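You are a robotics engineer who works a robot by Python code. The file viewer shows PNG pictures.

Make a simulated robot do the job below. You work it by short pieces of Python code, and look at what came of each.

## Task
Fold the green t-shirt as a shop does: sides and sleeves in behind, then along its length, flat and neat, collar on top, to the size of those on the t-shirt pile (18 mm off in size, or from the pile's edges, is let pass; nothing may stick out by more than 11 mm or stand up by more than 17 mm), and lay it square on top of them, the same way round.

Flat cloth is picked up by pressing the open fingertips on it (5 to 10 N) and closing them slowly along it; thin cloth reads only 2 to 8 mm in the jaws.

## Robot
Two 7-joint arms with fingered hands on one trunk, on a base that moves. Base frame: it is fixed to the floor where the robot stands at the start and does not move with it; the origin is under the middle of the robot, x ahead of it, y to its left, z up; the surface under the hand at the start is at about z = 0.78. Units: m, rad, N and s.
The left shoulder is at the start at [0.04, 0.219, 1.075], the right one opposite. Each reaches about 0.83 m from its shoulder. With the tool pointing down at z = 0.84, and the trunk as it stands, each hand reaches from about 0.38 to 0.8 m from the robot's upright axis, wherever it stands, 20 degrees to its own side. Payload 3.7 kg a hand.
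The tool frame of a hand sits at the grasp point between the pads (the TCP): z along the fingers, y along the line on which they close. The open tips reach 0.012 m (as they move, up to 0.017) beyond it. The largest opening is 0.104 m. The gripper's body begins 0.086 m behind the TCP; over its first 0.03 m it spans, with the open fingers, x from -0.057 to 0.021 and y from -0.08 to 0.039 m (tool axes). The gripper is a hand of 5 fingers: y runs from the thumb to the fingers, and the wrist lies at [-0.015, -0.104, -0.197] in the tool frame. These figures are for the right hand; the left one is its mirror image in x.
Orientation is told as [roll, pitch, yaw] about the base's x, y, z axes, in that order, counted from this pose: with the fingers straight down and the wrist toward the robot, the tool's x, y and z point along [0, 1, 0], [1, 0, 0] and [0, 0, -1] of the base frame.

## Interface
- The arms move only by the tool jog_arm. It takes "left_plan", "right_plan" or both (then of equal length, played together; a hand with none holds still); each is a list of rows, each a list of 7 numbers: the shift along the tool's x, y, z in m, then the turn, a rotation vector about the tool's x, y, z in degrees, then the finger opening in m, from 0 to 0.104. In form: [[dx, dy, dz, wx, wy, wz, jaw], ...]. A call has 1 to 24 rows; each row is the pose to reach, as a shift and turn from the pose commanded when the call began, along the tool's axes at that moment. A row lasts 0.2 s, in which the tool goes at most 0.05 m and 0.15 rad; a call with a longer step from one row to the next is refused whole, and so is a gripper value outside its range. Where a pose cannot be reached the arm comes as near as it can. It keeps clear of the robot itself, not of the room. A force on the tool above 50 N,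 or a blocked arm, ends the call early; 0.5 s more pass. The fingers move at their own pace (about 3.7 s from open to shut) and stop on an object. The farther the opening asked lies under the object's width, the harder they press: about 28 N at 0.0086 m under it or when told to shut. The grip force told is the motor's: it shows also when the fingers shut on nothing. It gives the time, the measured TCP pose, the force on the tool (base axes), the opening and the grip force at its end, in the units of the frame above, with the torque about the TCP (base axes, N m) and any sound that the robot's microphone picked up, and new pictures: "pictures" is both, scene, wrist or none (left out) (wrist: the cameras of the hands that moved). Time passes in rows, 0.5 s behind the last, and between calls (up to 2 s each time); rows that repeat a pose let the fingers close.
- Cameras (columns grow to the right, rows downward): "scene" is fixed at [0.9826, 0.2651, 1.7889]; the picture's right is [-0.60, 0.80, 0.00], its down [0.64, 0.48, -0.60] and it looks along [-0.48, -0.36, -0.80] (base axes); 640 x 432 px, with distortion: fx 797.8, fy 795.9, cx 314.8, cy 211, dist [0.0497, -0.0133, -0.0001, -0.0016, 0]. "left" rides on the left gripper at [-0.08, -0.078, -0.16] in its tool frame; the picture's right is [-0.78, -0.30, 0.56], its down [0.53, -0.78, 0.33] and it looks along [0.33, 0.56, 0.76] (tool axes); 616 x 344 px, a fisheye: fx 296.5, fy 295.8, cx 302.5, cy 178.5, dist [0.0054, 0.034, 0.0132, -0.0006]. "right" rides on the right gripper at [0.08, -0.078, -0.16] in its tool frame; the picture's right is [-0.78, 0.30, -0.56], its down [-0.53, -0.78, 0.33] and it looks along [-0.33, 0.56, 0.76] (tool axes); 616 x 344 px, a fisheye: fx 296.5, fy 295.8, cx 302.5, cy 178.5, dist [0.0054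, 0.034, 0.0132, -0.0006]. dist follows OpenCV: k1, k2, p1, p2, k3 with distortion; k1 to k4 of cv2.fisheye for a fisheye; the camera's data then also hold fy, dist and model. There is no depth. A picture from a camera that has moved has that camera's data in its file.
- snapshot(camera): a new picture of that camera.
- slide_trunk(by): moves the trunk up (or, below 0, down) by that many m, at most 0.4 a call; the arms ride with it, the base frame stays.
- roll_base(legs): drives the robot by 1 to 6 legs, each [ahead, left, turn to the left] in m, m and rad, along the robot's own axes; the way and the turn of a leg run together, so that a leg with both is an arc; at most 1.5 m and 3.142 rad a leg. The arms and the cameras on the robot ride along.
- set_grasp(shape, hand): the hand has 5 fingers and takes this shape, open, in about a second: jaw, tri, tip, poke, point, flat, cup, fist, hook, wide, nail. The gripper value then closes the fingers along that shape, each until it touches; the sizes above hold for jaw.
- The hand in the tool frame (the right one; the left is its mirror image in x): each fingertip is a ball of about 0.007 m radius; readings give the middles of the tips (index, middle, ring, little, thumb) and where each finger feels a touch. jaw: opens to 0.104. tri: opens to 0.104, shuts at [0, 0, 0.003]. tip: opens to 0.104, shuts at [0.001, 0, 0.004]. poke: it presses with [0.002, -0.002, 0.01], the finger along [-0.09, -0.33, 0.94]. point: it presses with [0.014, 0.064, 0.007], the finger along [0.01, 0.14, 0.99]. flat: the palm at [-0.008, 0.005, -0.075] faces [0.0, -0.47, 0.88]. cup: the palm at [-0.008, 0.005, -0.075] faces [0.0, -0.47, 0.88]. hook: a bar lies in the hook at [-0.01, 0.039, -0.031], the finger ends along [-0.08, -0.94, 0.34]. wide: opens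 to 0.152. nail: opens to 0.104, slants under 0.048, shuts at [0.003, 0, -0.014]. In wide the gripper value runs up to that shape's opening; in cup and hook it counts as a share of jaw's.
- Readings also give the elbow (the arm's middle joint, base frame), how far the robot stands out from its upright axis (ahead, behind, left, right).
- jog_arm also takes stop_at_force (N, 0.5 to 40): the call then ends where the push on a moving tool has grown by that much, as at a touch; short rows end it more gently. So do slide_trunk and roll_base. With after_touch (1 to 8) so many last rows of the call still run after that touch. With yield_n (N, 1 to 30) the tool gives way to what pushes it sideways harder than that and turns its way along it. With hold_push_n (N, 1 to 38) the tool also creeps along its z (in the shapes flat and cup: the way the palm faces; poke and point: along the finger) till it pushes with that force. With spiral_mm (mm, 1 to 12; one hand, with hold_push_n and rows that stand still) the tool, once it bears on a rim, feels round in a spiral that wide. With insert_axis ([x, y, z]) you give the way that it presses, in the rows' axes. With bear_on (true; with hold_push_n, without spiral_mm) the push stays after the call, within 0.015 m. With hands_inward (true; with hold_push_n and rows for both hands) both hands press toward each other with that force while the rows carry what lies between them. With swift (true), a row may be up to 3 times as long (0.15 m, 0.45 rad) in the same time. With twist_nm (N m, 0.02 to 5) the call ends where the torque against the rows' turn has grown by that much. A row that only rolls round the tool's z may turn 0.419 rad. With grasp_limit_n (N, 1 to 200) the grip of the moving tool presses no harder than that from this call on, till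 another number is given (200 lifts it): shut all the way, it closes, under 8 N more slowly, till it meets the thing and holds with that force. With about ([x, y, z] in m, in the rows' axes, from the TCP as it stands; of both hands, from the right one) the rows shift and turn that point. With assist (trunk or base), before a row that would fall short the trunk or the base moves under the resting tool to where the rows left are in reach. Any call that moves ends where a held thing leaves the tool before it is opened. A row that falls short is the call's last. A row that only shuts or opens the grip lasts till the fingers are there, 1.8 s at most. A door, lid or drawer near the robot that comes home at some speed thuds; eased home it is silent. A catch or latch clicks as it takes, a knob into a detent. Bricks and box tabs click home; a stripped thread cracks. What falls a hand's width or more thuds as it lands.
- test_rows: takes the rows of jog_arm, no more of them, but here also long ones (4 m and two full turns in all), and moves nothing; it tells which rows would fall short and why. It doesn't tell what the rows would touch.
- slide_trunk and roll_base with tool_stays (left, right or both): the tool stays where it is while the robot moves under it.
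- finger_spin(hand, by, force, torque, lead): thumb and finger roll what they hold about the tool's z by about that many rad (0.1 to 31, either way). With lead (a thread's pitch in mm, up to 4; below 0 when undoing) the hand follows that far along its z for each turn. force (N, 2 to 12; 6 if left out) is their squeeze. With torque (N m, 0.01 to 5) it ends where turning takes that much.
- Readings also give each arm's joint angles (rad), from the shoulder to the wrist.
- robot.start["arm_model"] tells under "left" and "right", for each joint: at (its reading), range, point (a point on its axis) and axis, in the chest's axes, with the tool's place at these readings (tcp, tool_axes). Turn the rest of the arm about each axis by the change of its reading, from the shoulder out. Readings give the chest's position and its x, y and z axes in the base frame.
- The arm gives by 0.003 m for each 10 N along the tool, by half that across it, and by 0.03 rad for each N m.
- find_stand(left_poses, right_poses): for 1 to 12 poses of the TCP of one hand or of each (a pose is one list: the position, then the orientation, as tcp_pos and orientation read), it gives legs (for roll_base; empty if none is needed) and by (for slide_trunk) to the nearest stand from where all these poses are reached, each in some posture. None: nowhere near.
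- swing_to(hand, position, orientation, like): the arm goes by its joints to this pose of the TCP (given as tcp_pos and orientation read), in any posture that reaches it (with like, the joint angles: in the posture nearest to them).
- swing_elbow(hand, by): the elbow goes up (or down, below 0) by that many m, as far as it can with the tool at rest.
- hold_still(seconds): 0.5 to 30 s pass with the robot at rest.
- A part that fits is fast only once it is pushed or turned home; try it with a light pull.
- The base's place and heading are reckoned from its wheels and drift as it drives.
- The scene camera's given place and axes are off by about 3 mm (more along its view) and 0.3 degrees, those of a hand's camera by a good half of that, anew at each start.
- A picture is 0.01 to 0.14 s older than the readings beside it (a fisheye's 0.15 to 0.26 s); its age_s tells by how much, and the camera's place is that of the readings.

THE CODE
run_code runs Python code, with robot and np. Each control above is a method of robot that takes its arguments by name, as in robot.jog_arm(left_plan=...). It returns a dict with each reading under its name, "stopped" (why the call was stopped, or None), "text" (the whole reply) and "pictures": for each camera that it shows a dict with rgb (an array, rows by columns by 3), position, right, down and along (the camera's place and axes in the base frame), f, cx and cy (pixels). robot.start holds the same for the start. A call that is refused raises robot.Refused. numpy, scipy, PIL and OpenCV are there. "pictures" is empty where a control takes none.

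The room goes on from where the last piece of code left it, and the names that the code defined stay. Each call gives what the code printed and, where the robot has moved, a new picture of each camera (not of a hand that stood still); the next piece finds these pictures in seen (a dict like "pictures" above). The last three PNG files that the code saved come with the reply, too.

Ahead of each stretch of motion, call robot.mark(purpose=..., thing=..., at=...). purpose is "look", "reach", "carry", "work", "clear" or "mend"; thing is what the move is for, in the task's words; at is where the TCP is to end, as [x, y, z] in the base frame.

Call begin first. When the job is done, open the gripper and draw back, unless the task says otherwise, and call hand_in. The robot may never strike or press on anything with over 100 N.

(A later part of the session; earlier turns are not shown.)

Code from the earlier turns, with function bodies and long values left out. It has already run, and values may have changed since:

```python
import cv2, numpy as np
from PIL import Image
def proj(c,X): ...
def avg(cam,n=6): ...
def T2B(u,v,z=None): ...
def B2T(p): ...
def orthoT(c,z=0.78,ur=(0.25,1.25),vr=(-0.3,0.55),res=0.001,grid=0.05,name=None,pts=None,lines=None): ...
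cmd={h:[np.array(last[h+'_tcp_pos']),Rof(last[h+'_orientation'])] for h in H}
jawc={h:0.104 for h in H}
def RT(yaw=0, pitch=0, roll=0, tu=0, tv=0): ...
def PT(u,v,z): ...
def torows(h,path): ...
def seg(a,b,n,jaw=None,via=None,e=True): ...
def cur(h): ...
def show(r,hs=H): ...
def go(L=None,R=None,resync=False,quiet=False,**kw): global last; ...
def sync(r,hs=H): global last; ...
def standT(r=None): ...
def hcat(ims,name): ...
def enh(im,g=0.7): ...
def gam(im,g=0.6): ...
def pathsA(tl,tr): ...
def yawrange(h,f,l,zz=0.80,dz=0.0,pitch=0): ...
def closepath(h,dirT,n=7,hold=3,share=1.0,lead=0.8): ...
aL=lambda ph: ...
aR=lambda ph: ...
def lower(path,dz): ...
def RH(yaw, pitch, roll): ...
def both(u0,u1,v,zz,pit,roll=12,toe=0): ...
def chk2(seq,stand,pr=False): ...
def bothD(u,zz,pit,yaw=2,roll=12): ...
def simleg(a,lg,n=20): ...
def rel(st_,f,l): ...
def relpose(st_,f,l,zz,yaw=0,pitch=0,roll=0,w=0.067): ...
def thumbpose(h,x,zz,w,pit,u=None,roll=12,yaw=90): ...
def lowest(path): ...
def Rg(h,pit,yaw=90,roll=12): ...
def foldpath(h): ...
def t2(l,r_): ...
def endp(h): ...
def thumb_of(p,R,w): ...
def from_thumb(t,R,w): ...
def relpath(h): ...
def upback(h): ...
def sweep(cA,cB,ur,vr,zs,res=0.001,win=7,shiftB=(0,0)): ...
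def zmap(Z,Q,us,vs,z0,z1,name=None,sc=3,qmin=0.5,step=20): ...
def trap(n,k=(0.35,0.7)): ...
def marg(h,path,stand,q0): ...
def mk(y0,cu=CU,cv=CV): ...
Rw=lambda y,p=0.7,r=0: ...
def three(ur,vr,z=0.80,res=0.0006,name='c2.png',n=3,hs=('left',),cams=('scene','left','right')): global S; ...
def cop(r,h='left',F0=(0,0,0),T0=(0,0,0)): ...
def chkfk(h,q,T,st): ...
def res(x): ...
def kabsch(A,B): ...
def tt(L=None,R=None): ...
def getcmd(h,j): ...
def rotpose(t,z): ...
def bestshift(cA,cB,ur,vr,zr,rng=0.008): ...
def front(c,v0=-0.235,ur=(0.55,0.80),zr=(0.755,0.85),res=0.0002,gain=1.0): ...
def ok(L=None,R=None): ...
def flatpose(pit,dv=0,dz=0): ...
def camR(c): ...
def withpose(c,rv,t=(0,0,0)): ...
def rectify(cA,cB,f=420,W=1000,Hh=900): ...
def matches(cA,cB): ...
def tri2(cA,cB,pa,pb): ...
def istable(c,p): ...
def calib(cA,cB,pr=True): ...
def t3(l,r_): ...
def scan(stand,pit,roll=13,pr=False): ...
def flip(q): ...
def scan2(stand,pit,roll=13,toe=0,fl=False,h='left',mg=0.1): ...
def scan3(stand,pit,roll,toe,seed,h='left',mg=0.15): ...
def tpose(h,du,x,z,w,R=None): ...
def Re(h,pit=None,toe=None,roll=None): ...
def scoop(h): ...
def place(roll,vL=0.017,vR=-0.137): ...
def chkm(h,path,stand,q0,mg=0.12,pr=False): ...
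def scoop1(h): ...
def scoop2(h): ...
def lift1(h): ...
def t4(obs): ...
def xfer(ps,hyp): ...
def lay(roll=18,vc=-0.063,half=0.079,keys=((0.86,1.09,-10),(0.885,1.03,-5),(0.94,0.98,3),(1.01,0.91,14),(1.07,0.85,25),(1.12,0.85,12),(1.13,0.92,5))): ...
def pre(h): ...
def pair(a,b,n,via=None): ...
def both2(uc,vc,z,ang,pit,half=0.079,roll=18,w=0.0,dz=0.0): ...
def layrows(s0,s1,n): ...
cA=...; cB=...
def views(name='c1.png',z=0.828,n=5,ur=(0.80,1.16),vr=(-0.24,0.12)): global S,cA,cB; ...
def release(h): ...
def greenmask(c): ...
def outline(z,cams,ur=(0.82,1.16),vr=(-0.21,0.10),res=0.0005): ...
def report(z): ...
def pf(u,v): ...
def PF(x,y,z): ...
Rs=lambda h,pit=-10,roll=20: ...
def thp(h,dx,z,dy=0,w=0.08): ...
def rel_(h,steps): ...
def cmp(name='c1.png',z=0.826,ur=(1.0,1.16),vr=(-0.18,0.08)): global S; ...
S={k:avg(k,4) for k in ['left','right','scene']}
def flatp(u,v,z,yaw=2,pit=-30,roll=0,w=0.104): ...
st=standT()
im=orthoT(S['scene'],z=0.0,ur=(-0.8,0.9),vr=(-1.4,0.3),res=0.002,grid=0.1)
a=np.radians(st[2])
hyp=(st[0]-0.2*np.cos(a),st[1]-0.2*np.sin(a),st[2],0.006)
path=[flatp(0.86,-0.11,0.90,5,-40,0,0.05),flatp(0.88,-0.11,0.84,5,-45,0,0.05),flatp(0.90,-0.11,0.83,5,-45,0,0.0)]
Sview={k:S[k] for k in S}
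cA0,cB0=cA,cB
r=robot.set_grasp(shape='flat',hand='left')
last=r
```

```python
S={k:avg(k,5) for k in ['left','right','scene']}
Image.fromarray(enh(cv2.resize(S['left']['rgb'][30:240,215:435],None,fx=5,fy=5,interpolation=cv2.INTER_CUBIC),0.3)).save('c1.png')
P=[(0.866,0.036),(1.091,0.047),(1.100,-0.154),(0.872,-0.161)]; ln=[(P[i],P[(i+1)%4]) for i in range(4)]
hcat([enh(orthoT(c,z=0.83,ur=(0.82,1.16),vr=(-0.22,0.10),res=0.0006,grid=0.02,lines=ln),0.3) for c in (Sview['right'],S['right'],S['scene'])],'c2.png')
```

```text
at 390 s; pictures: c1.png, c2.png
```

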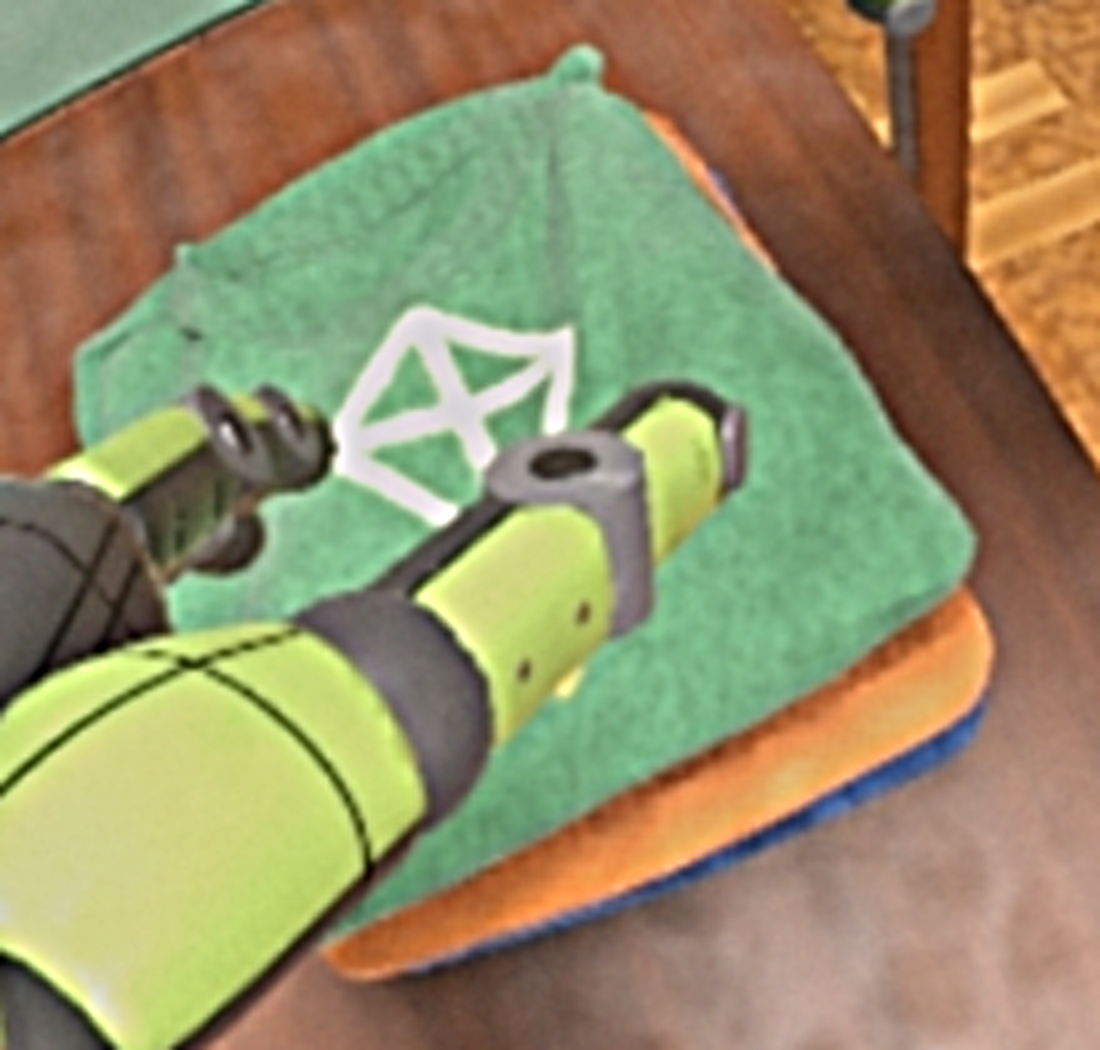

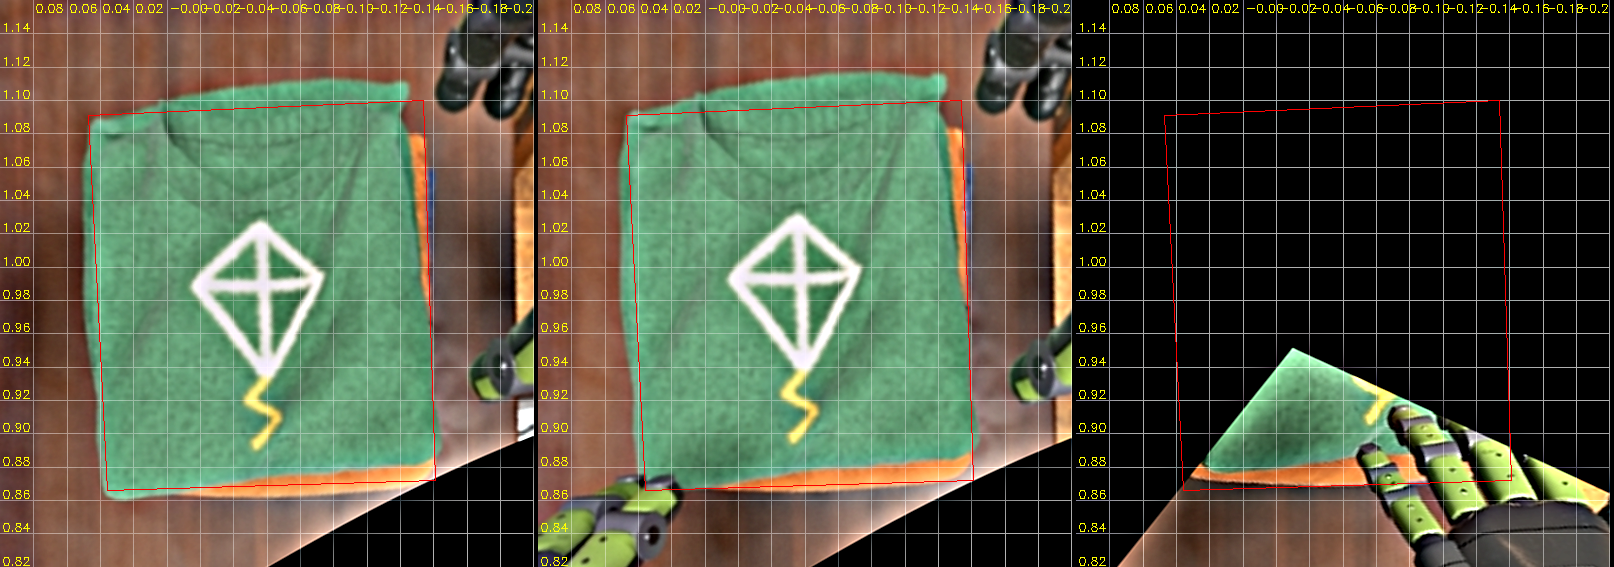

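```python
jawc['left']=0.104
tipsF=np.array(last['left_fingertips'])
a=cur('left'); b=flatp(0.935,-0.122,0.812,2,-32)
L=seg(a,b,9,via=PT(0.87,-0.10,0.87))
for p,R,w in L:
    t=B2T(p+tipsF@R.T); print(np.round(B2T(p),3),'min tip z',round(t[:,2].min(),3),'max u',round(t[:,0].max(),3),'wrist',np.round(B2T(p+R@np.array([0.015,-0.104,-0.197])),3))
print(ok(L))
```

```text
[ 0.82  -0.048  0.967] min tip z 0.967 max u 0.921 wrist [0.737 0.008 1.167]
[ 0.832 -0.06   0.946] min tip z 0.953 max u 0.932 wrist [ 0.735 -0.01   1.14 ]
[ 0.847 -0.072  0.921] min tip z 0.938 max u 0.946 wrist [ 0.732 -0.029  1.108]
[ 0.863 -0.085  0.896] min tip z 0.923 max u 0.96 wrist [ 0.731 -0.049  1.072]
[ 0.88  -0.096  0.872] min tip z 0.909 max u 0.974 wrist [ 0.731 -0.068  1.036]
[ 0.897 -0.106  0.851] min tip z 0.897 max u 0.987 wrist [ 0.732 -0.084  1.   ]
[ 0.913 -0.113  0.834] min tip z 0.888 max u 0.997 wrist [ 0.735 -0.098  0.969]
[ 0.926 -0.119  0.821] min tip z 0.882 max u 1.006 wrist [ 0.739 -0.107  0.942]
[ 0.935 -0.122  0.812] min tip z 0.877 max u 1.012 wrist [ 0.742 -0.114  0.924]
True
at 390 s; pictures: scene
```

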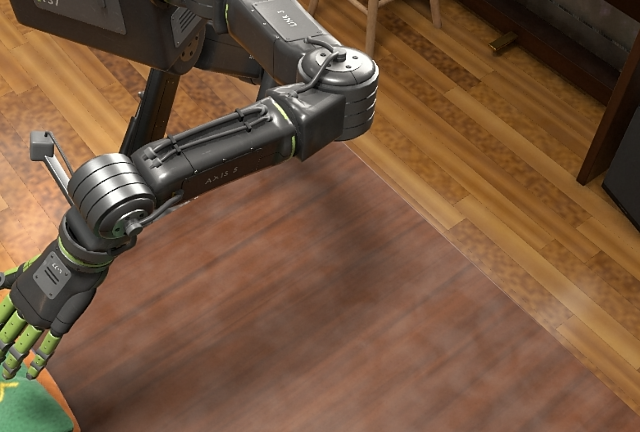

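```python
before={k:S[k] for k in S}
robot.mark(purpose='work',thing='green t-shirt: press the right ridge and fold corner flat',at=list(map(float,PT(0.935,-0.122,0.77))))
r=go(L,None); F0=np.array(r['left_force']); T0=np.array(r['left_wrist_torque'])
L=[flatp(0.935,-0.122,z,2,-32) for z in np.arange(0.808,0.7555,-0.004)]
if ok(L):
    r=go(L,None,stop_at_force=7)
    print(F0,cop(r,'left',F0,T0))
    S={k:avg(k,3) for k in ['left','right','scene']}
    hcat([enh(orthoT(c,z=0.83,ur=(0.82,1.16),vr=(-0.22,0.10),res=0.0006,grid=0.02,lines=ln),0.3) for c in (before['right'],S['right'],S['scene'])],'c2.png')
```

```text
t 392.1 stopped None
left T [ 0.9347 -0.121   0.8122] cmdT [ 0.935 -0.122  0.812] rpyT [ -0.  -31.9   1.8] F [1.0, 0.4, 0.2] w 0.0 gf 0.1
   tipsT [[1.0032, -0.1301, 0.8792], [1.0135, -0.1079, 0.8852], [1.0044, -0.086, 0.8843], [0.9583, -0.16, 0.8819]] q [1.047, 0.864, -1.403, 1.758, 0.127, -0.464, 1.196]
right T [ 0.9871 -0.1613  0.984 ] cmdT [ 0.9873 -0.1614  0.9836] rpyT [14.3  9.5  2.2] F [0.6, -0.1, -0.7] w 0.0843 gf 0.1
   tipsT [[1.0343, -0.1519, 0.9737], [1.0356, -0.1695, 0.9689], [1.0354, -0.1864, 0.9689], [0.9372, -0.1625, 0.9892]] q [1.813, -0.072, -1.663, 0.89, 1.375, -1.368, 1.543]
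t 395.4 stopped None
left T [ 0.9349 -0.1219  0.7585] cmdT [ 0.935 -0.122  0.756] rpyT [  0.1 -32.1   1.7] F [0.7, 0.5, 3.4] w 0.0 gf 0.1
   tipsT [[1.0042, -0.1328, 0.8391], [1.0136, -0.109, 0.8318], [1.0044, -0.087, 0.8309], [0.9578, -0.1621, 0.8292]] q [0.888, 0.801, -1.33, 1.649, -0.056, -0.393, 1.258]
right T [ 0.9869 -0.1615  0.9841] cmdT [ 0.9873 -0.1614  0.9836] rpyT [14.3  9.5  2.2] F [0.7, -0.1, -0.8] w 0.0843 gf 0.0
   tipsT [[1.0341, -0.1521, 0.9738], [1.0354, -0.1696, 0.969], [1.0352, -0.1865, 0.969], [0.9371, -0.1627, 0.9893]] q [1.813, -0.073, -1.662, 0.887, 1.375, -1.37, 1.541]
[1.  0.4 0.2] [0.015 0.043 0.027]
at 397 s; pictures: scene, left, c2.png
```

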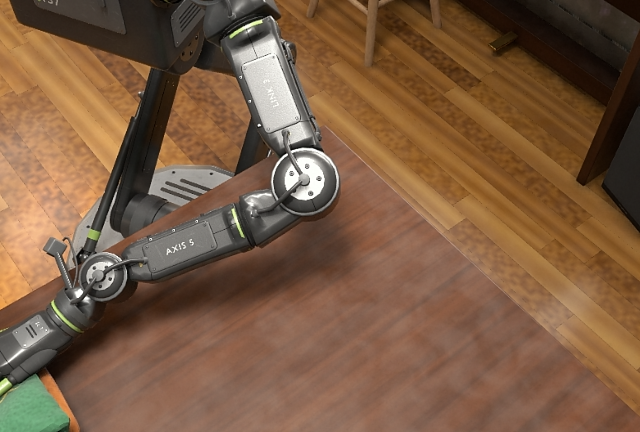

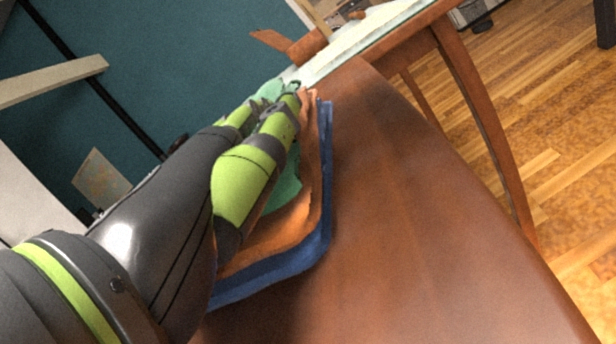

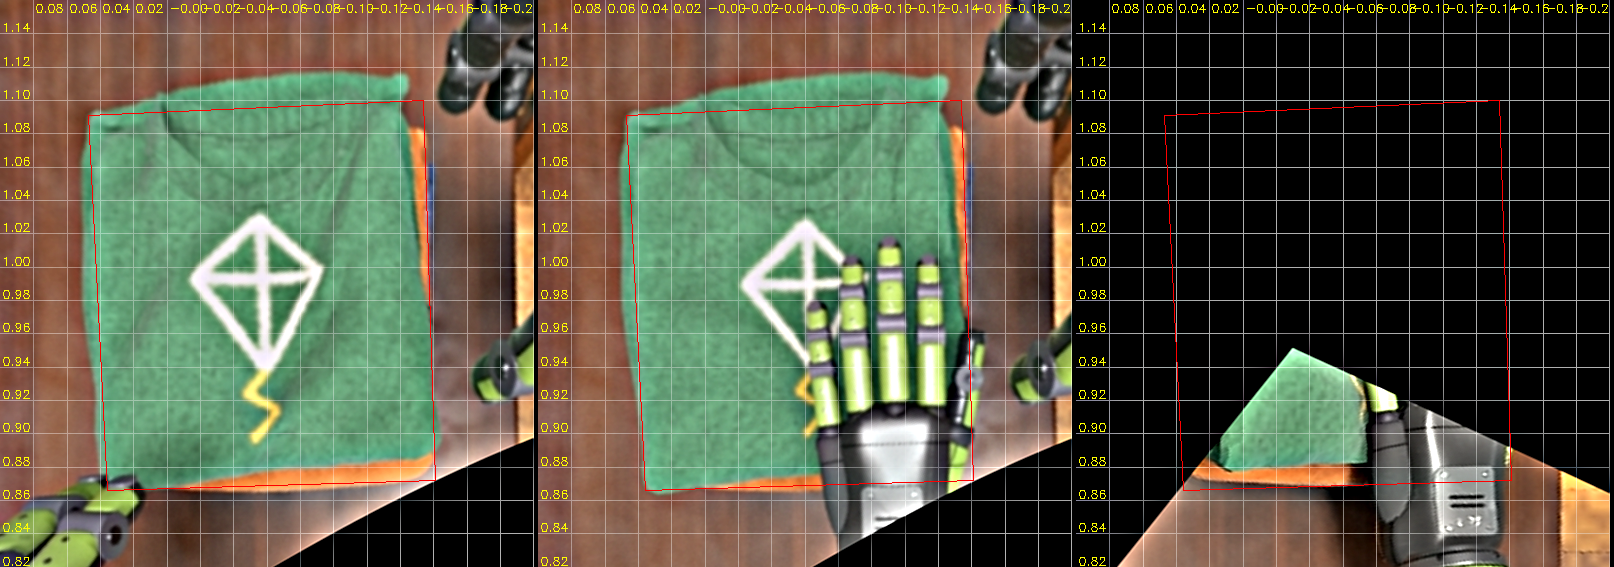

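```python
L=[flatp(0.935,-0.122,z,2,-32) for z in np.arange(0.754,0.7395,-0.002)]
if ok(L):
    r=go(L,None,stop_at_force=8)
    print(F0,cop(r,'left',F0,T0))
    S={k:avg(k,3) for k in ['left','right','scene']}
    Image.fromarray(enh(cv2.resize(S['left']['rgb'][60:320,180:380],None,fx=4,fy=4,interpolation=cv2.INTER_CUBIC),0.3)).save('c1.png')
    hcat([enh(orthoT(c,z=0.83,ur=(0.82,1.16),vr=(-0.22,0.10),res=0.0006,grid=0.02,lines=ln),0.3) for c in (before['right'],S['right'],S['scene'])],'c2.png')
```

```text
t 399.3 stopped stopped in row 8 (left hand): the force on the tool changed by as much as was asked; the commanded pose now lies on the row's line, as far along as the tool got
left T [ 0.9351 -0.1221  0.7511] cmdT [ 0.9351 -0.1221  0.7511] rpyT [  0.3 -32.8   1.6] F [0.9, 0.1, 6.1] w 0.0959 gf 0.1
   tipsT [[1.0011, -0.1323, 0.8211], [1.0135, -0.1088, 0.8235], [1.0021, -0.088, 0.8246], [0.9587, -0.1592, 0.8219]] q [0.845, 0.789, -1.292, 1.63, -0.103, -0.375, 1.267]
right T [ 0.9868 -0.1615  0.9839] cmdT [ 0.9873 -0.1614  0.9836] rpyT [14.3  9.5  2.2] F [0.5, -0.1, -0.5] w 0.0843 gf 0.0
   tipsT [[1.034, -0.1521, 0.9736], [1.0353, -0.1697, 0.9688], [1.0351, -0.1866, 0.9688], [0.937, -0.1627, 0.9891]] q [1.813, -0.073, -1.662, 0.885, 1.375, -1.368, 1.539]
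[1.  0.4 0.2] [0.009 0.014 0.009]
at 400 s; pictures: scene, left, c1.png, c2.png
```

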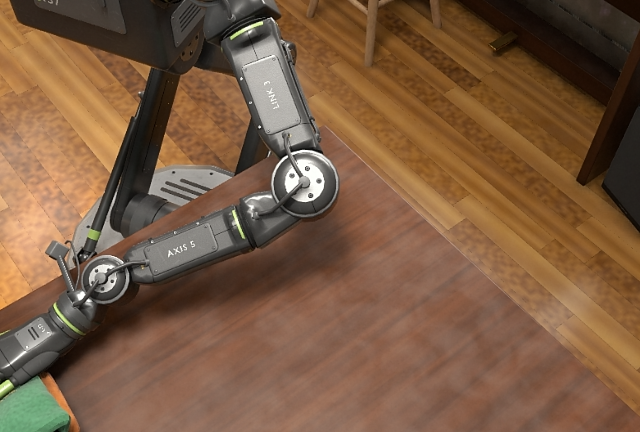

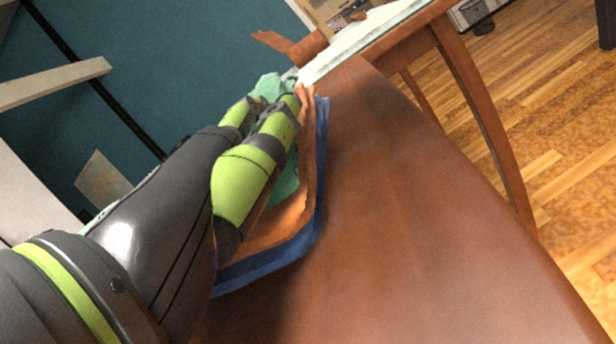

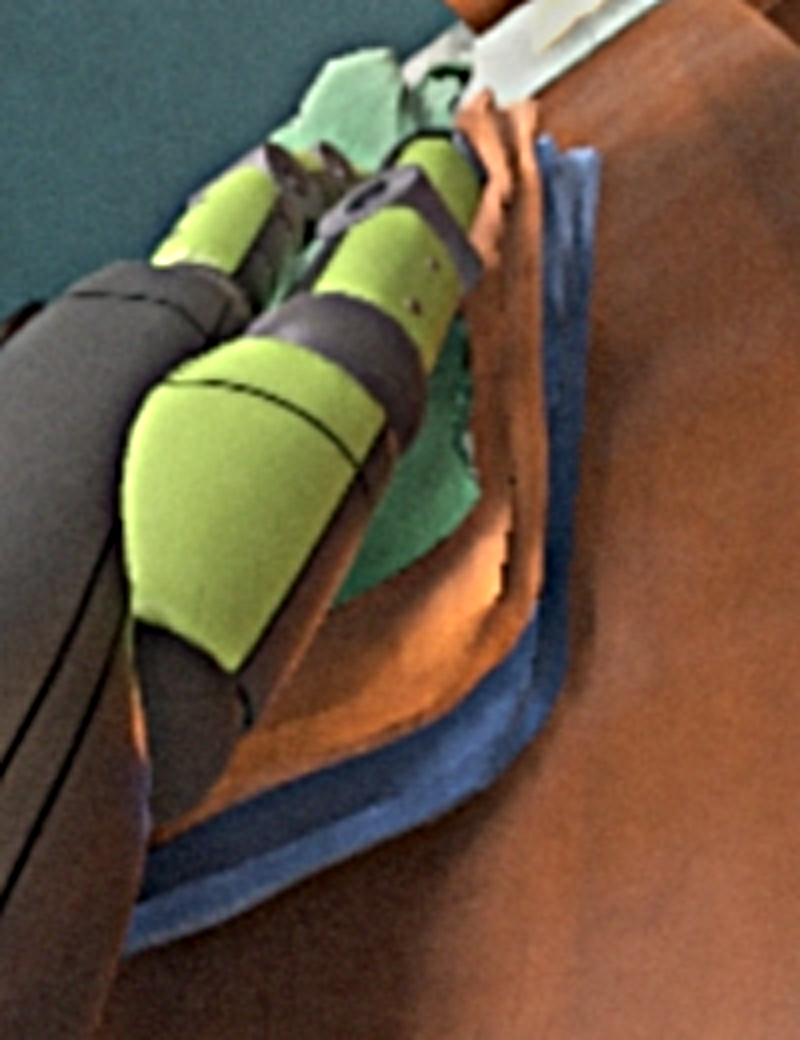

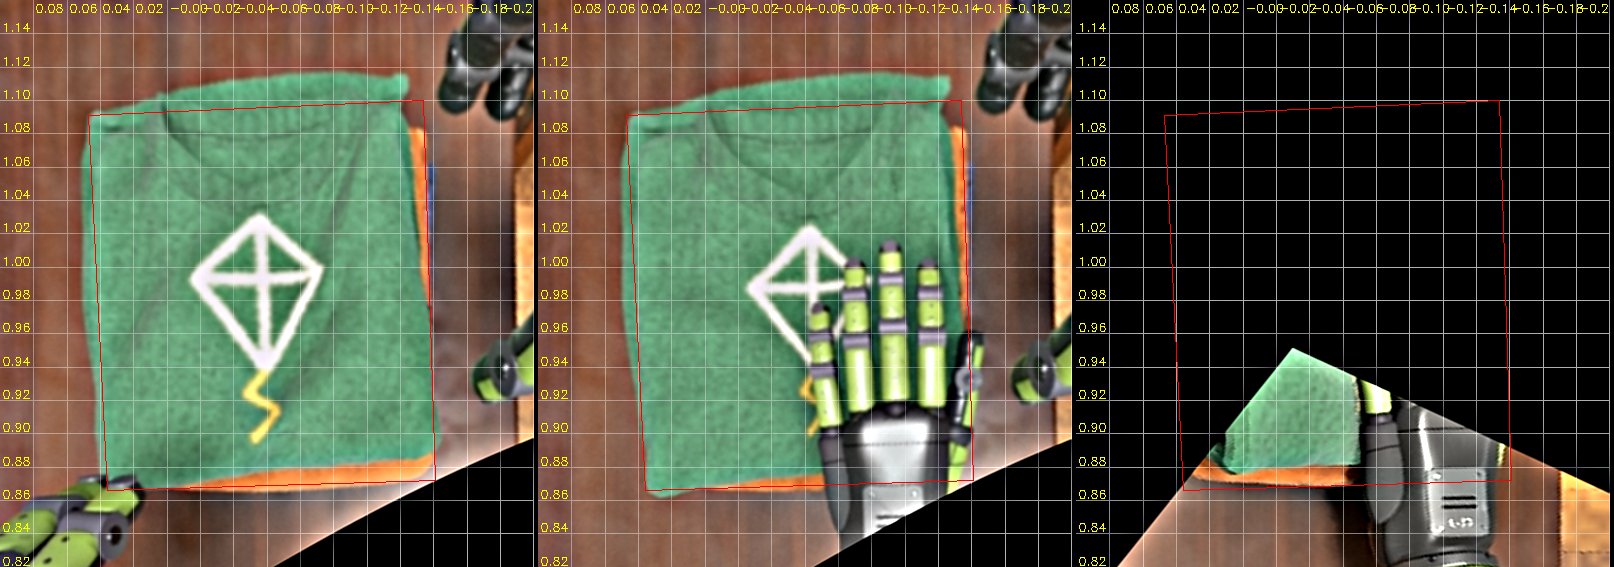

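```python
def cmpR(name='c2.png',z=0.825):
    global S
    S={k:avg(k,4) for k in ['left','right','scene']}
    a=np.hstack([enh(orthoT(D['right'],z=z,ur=(0.84,1.14),vr=(-0.19,0.08),res=0.0004,grid=0.02),0.3) for D in (before,S)])
    Image.fromarray(a).save(name)
    hcat([orthoT(D['scene'],z=0.825,ur=(0.84,0.96),vr=(-0.19,0.06),res=0.0004,grid=0.02) for D in (before,S)],'c3.png')
before={k:S[k] for k in S}
L=rel_('left',[(-0.006*t,0,0,None) for t in (0.15,0.45,0.8,1,1,1)])
if ok(L):
    robot.mark(purpose='work',thing='green t-shirt: square it with the pile',at=list(map(float,L[-1][0])))
    r=go(L,None); print(r['left_mean force'])
    cmpR()
```

```text
t 401.2 stopped None
left T [ 0.9298 -0.1225  0.7513] cmdT [ 0.9291 -0.1223  0.7511] rpyT [ -0.1 -32.4   2.1] F [2.0, -0.3, 5.4] w 0.0 gf 0.1
   tipsT [[0.9978, -0.1319, 0.8229], [1.0092, -0.1086, 0.8255], [0.9971, -0.0877, 0.8241], [0.954, -0.1592, 0.8222]] q [0.841, 0.803, -1.293, 1.653, -0.093, -0.387, 1.265]
right T [ 0.9869 -0.1616  0.984 ] cmdT [ 0.9873 -0.1614  0.9836] rpyT [14.3  9.5  2.2] F [0.6, -0.3, -1.0] w 0.0843 gf 0.1
   tipsT [[1.0342, -0.1522, 0.9737], [1.0354, -0.1697, 0.9689], [1.0353, -0.1866, 0.9689], [0.9371, -0.1628, 0.9892]] q [1.813, -0.073, -1.662, 0.887, 1.375, -1.37, 1.541]
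[2.35, -0.19, 5.43]
at 403 s; pictures: scene, left, c2.png, c3.png
```

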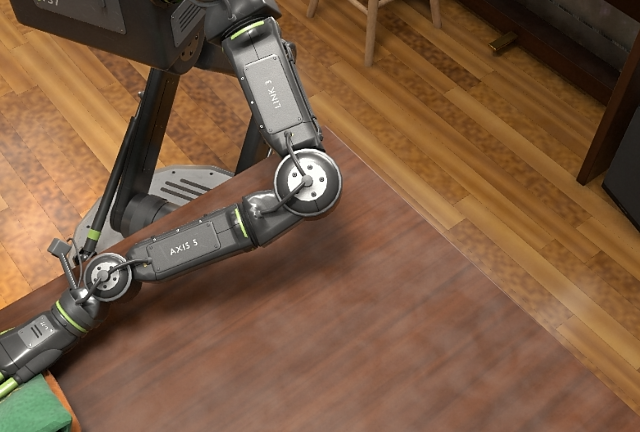

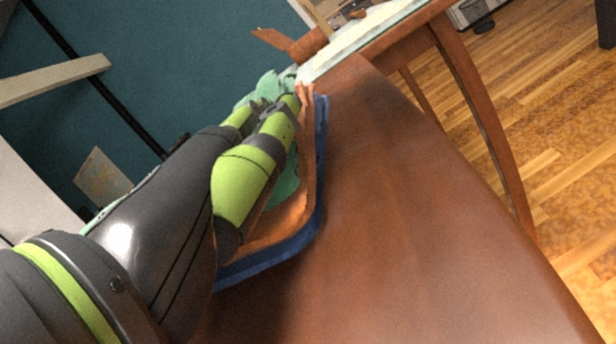

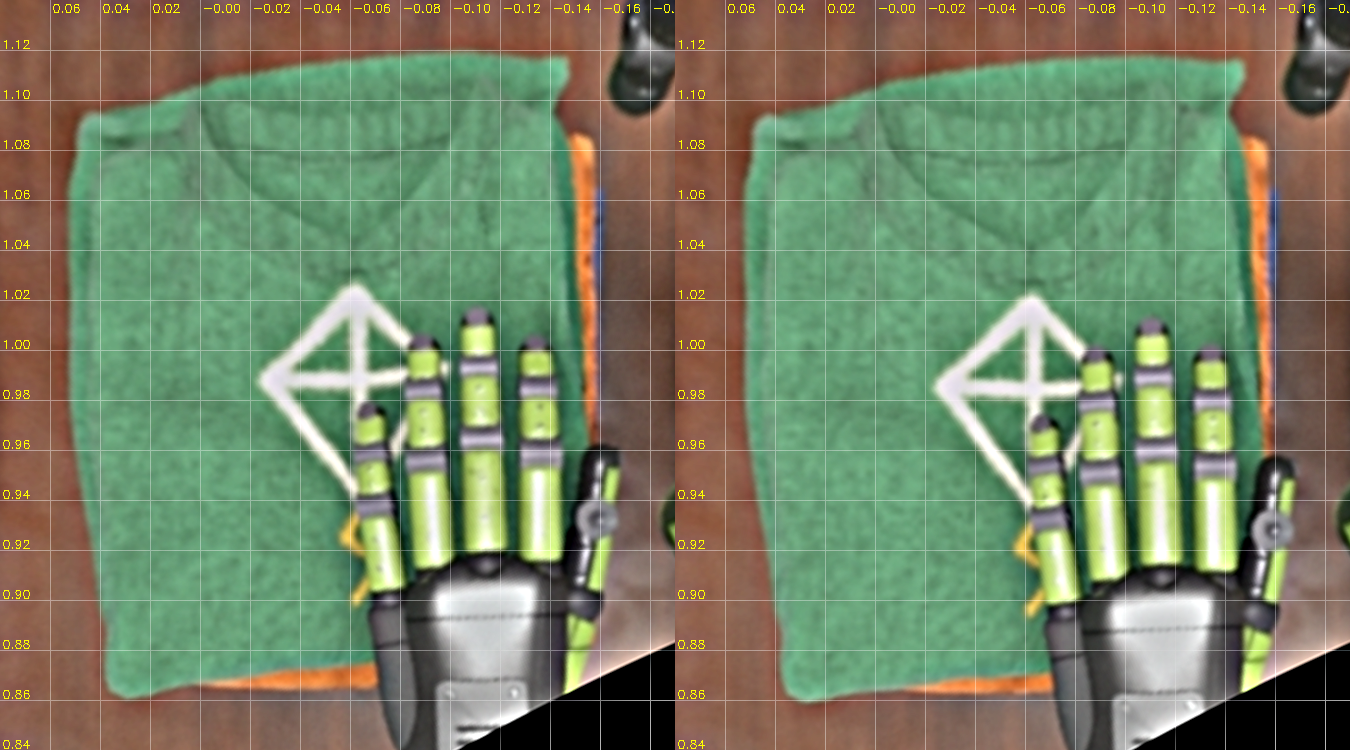

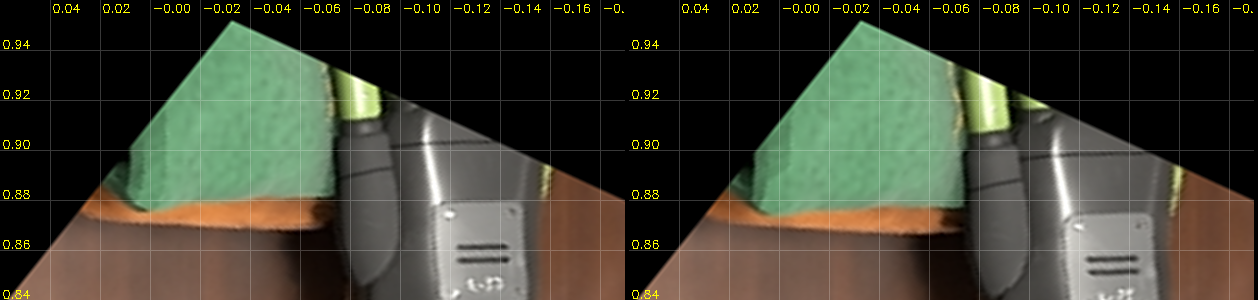

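```python
def shiftof(c1,c2,u,v,z,hu=0.012,hv=0.012,res=0.00025,sr=0.012):
    def pat(c,hu,hv):
        us=np.arange(u+hu,u-hu,-res); vs=np.arange(v+hv,v-hv,-res); V,U=np.meshgrid(vs,us)
        uv=proj(c,T2B(U,V,z)).astype(np.float32); return cv2.remap(c['rgb'].astype(np.float32),uv[...,0],uv[...,1],cv2.INTER_CUBIC)
    a=pat(c1,hu,hv); b=pat(c2,hu+sr,hv+sr/2)
    m=cv2.matchTemplate(b,a,cv2.TM_CCOEFF_NORMED); i,j=np.unravel_index(m.argmax(),m.shape)
    return round((sr-i*res)*1000,1),round((sr/2-j*res)*1000,1),round(float(m.max()),2)
FE={'kite top':(1.02,-0.06,0.83),'kite left':(0.988,-0.03,0.83),'collar R':(1.085,-0.11,0.825),'collar L':(1.09,0.0,0.825),'hem mid':(1.116,-0.07,0.825),'hem R corner':(1.112,-0.143,0.825),'hem L corner':(1.09,0.043,0.825),'orange far R':(1.083,-0.154,0.825),'fold L corner':(0.865,0.032,0.825),'fold mid':(0.87,-0.04,0.825)}
def allsh(c1,c2):
    for k,(u,v,z) in FE.items(): print(k,shiftof(c1,c2,u,v,z))
allsh(before['right'],S['right'])
print('scene fold',shiftof(before['scene'],S['scene'],0.881,-0.04,0.825,0.005,0.015,sr=0.006),'orange',shiftof(before['scene'],S['scene'],0.867,-0.03,0.825,0.004,0.015,sr=0.004))
Image.fromarray(np.hstack([enh(cv2.resize(D['left']['rgb'][60:320,200:350],None,fx=4,fy=4,interpolation=cv2.INTER_CUBIC),0.3) for D in (before,S)])).save('c1.png')
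```

```text
kite top (-4.0, -0.3, 1.0)
kite left (-2.8, 0.0, 1.0)
collar R (-4.2, 0.0, 0.68)
collar L (-1.2, -0.7, 0.93)
hem mid (-1.0, 0.0, 1.0)
hem R corner (-1.2, -0.3, 0.99)
hem L corner (-1.2, 0.0, 1.0)
orange far R (-1.0, 0.5, 0.99)
fold L corner (-1.5, -0.7, 0.99)
fold mid (-2.3, 0.0, 0.96)
scene fold (-3.2, 1.0, 0.98) orange (-1.5, -0.5, 0.97)
at 403 s; pictures: c1.png
```

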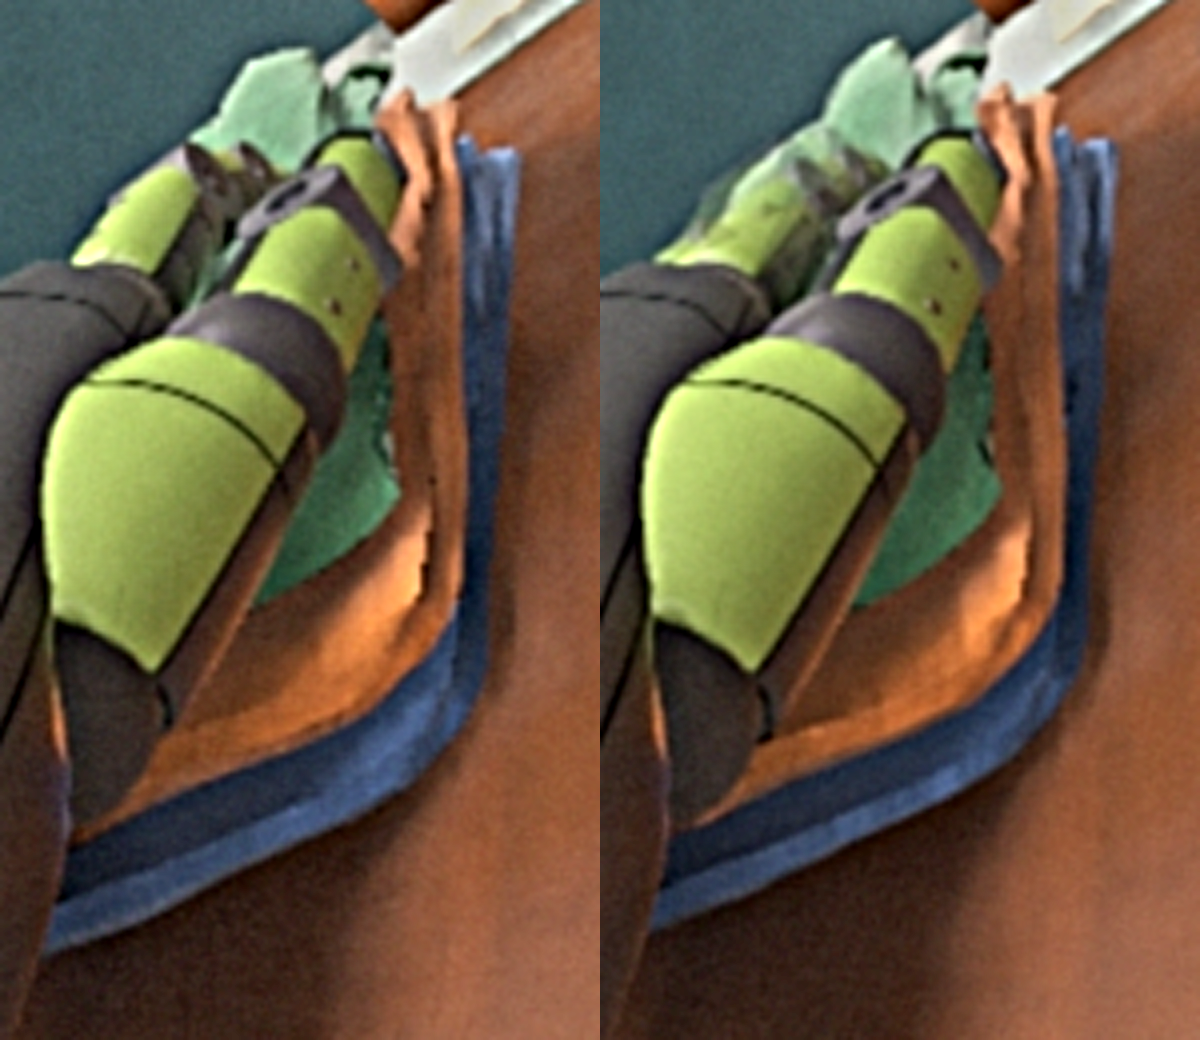

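```python
L=rel_('left',[(0.007*t,0,0,None) for t in (0.15,0.45,0.8,1)]+[(0.007,0,d,None) for d in (0.003,0.01,0.025,0.045)])
a=L[-1]; b=flatp(0.925,-0.012,0.812,2,-32)
L+=seg(a,b,6,via=PT(0.935,-0.10,0.835))
if ok(L):
    robot.mark(purpose='work',thing='green t-shirt: press the left part of the fold flat',at=list(map(float,PT(0.925,-0.012,0.76))))
    r=go(L,None)
    before={'right':avg('right',1),'scene':S['scene']}; before['right']=Sview['right']
    S={k:avg(k,4) for k in ['left','right','scene']}
    hcat([enh(orthoT(c,z=0.83,ur=(0.82,1.16),vr=(-0.22,0.10),res=0.0006,grid=0.02,lines=ln),0.3) for c in (cB0,S['right'],S['scene'])],'c2.png')
    Image.fromarray(enh(cv2.resize(S['left']['rgb'][40:344,180:480],None,fx=3.5,fy=3.5,interpolation=cv2.INTER_CUBIC),0.3)).save('c1.png')
```

```text
t 406.6 stopped None
left T [ 0.9247 -0.0124  0.8074] cmdT [ 0.925 -0.012  0.812] rpyT [ -0.3 -31.3   2.4] F [0.9, 0.4, -0.2] w 0.0959 gf 0.1
   tipsT [[0.9941, -0.0214, 0.8789], [1.0049, 0.0029, 0.8793], [0.9942, 0.024, 0.8787], [0.9504, -0.0507, 0.8767]] q [1.199, 0.955, -1.567, 1.494, 0.391, -0.126, 1.035]
right T [ 0.9872 -0.1614  0.9839] cmdT [ 0.9873 -0.1614  0.9836] rpyT [14.3  9.5  2.2] F [0.7, -0.1, -0.7] w 0.0843 gf 0.0
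   tipsT [[1.0344, -0.152, 0.9736], [1.0357, -0.1696, 0.9688], [1.0355, -0.1865, 0.9688], [0.9374, -0.1626, 0.9891]] q [1.813, -0.072, -1.662, 0.89, 1.375, -1.37, 1.541]
at 407 s; pictures: scene, left, c2.png, c1.png
```

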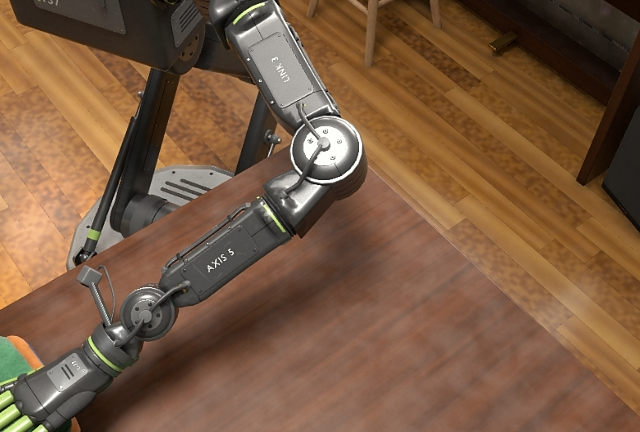

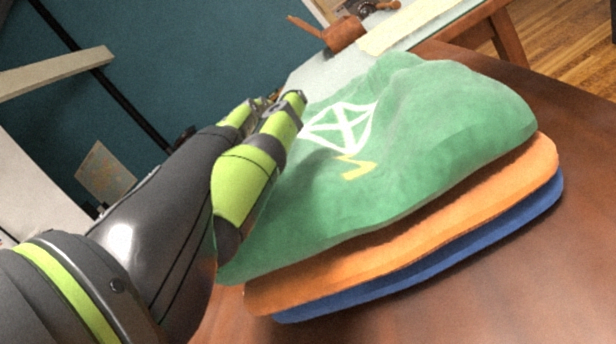

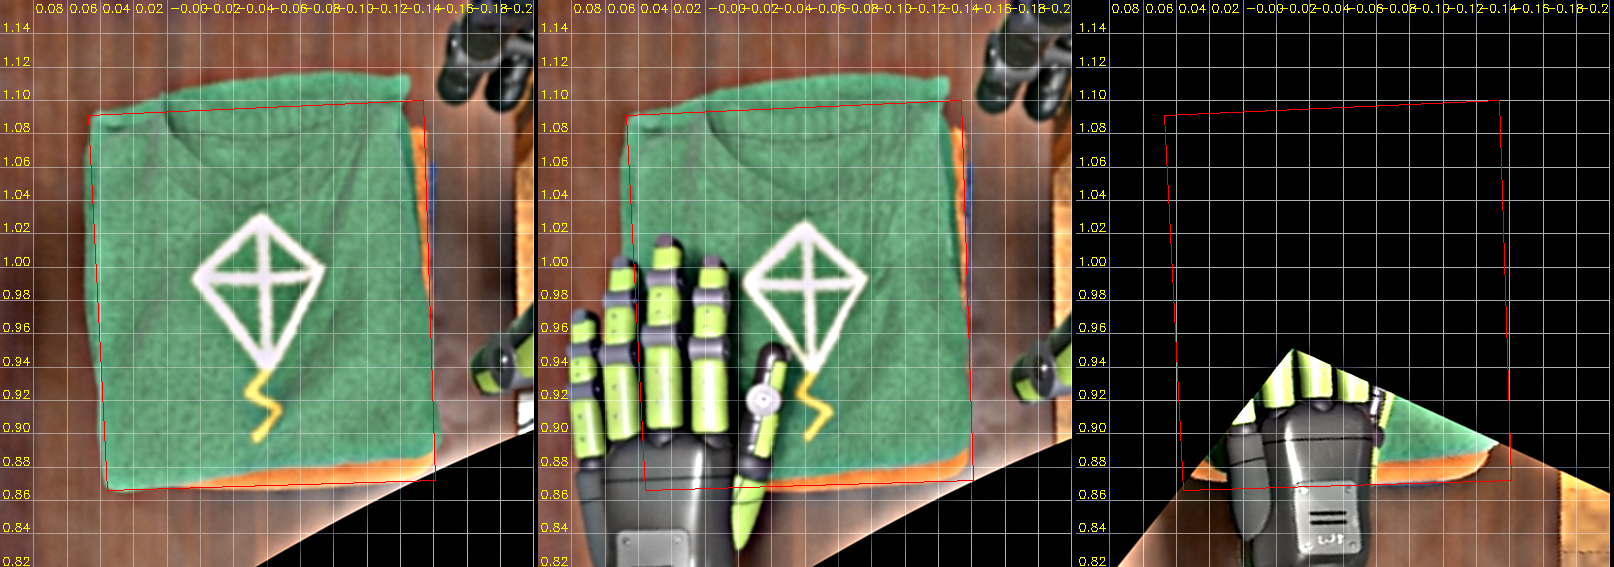

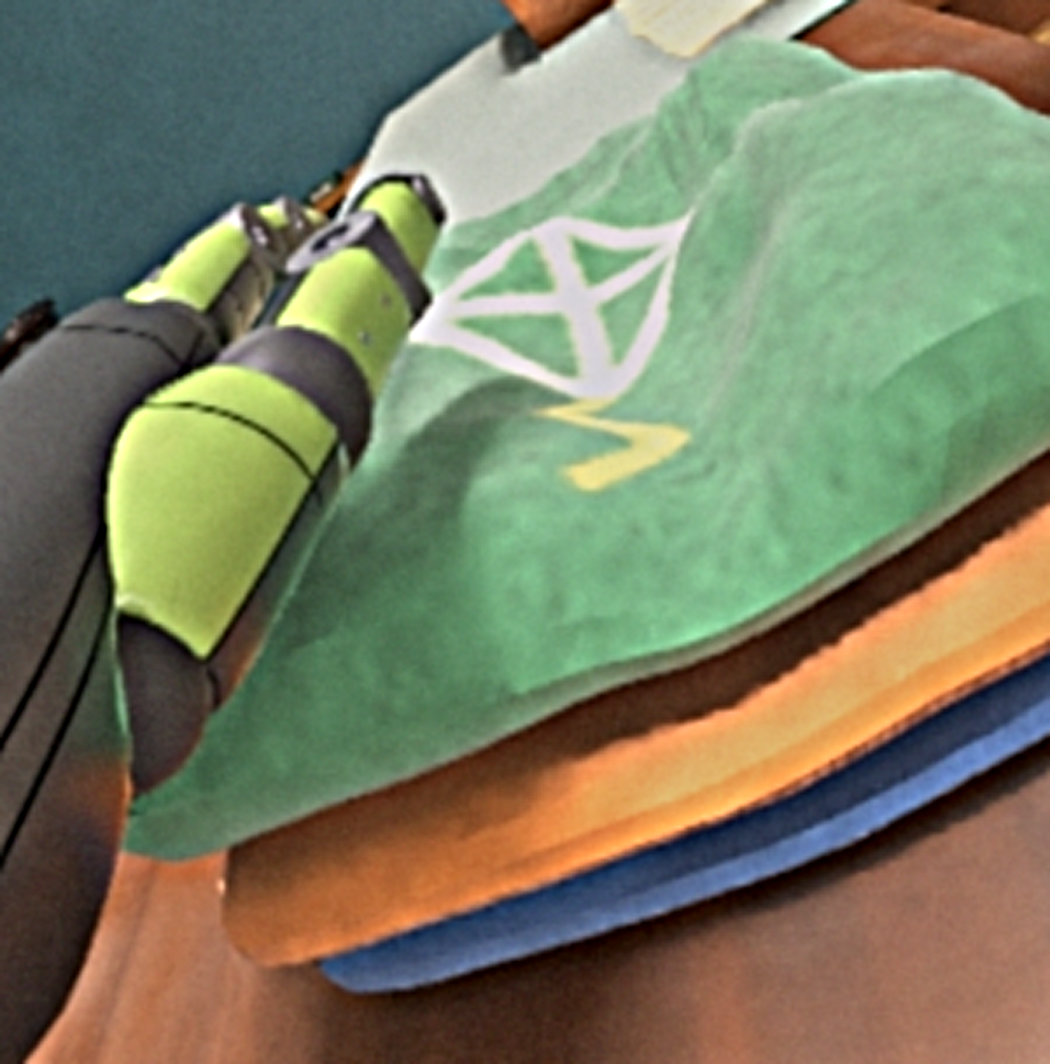

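```python
Image.fromarray(enh(cv2.resize(S['left']['rgb'][30:344,200:590],None,fx=3.5,fy=3.5,interpolation=cv2.INTER_CUBIC),0.3)).save('c1.png')
print([np.round(B2T(S[k]['position']),3) for k in ('left','right')])
hcat([enh(orthoT(c,z=0.845,ur=(0.84,1.14),vr=(-0.20,0.06),res=0.0004,grid=0.02),0.3) for c in (S['left'],S['right'])],'c2.png')
Z,Q,us,vs=sweep(S['left'],S['right'],(0.84,1.14),(-0.19,0.09),np.arange(0.80,0.875,0.0005),win=9)
zmap(Z,Q,us,vs,0.81,0.865,'c3.png',sc=3,qmin=0.3);
```

```text
[array([ 0.78 , -0.097,  0.904]), array([ 0.939, -0.126,  1.17 ])]
at 407 s; pictures: c1.png, c2.png, c3.png
```

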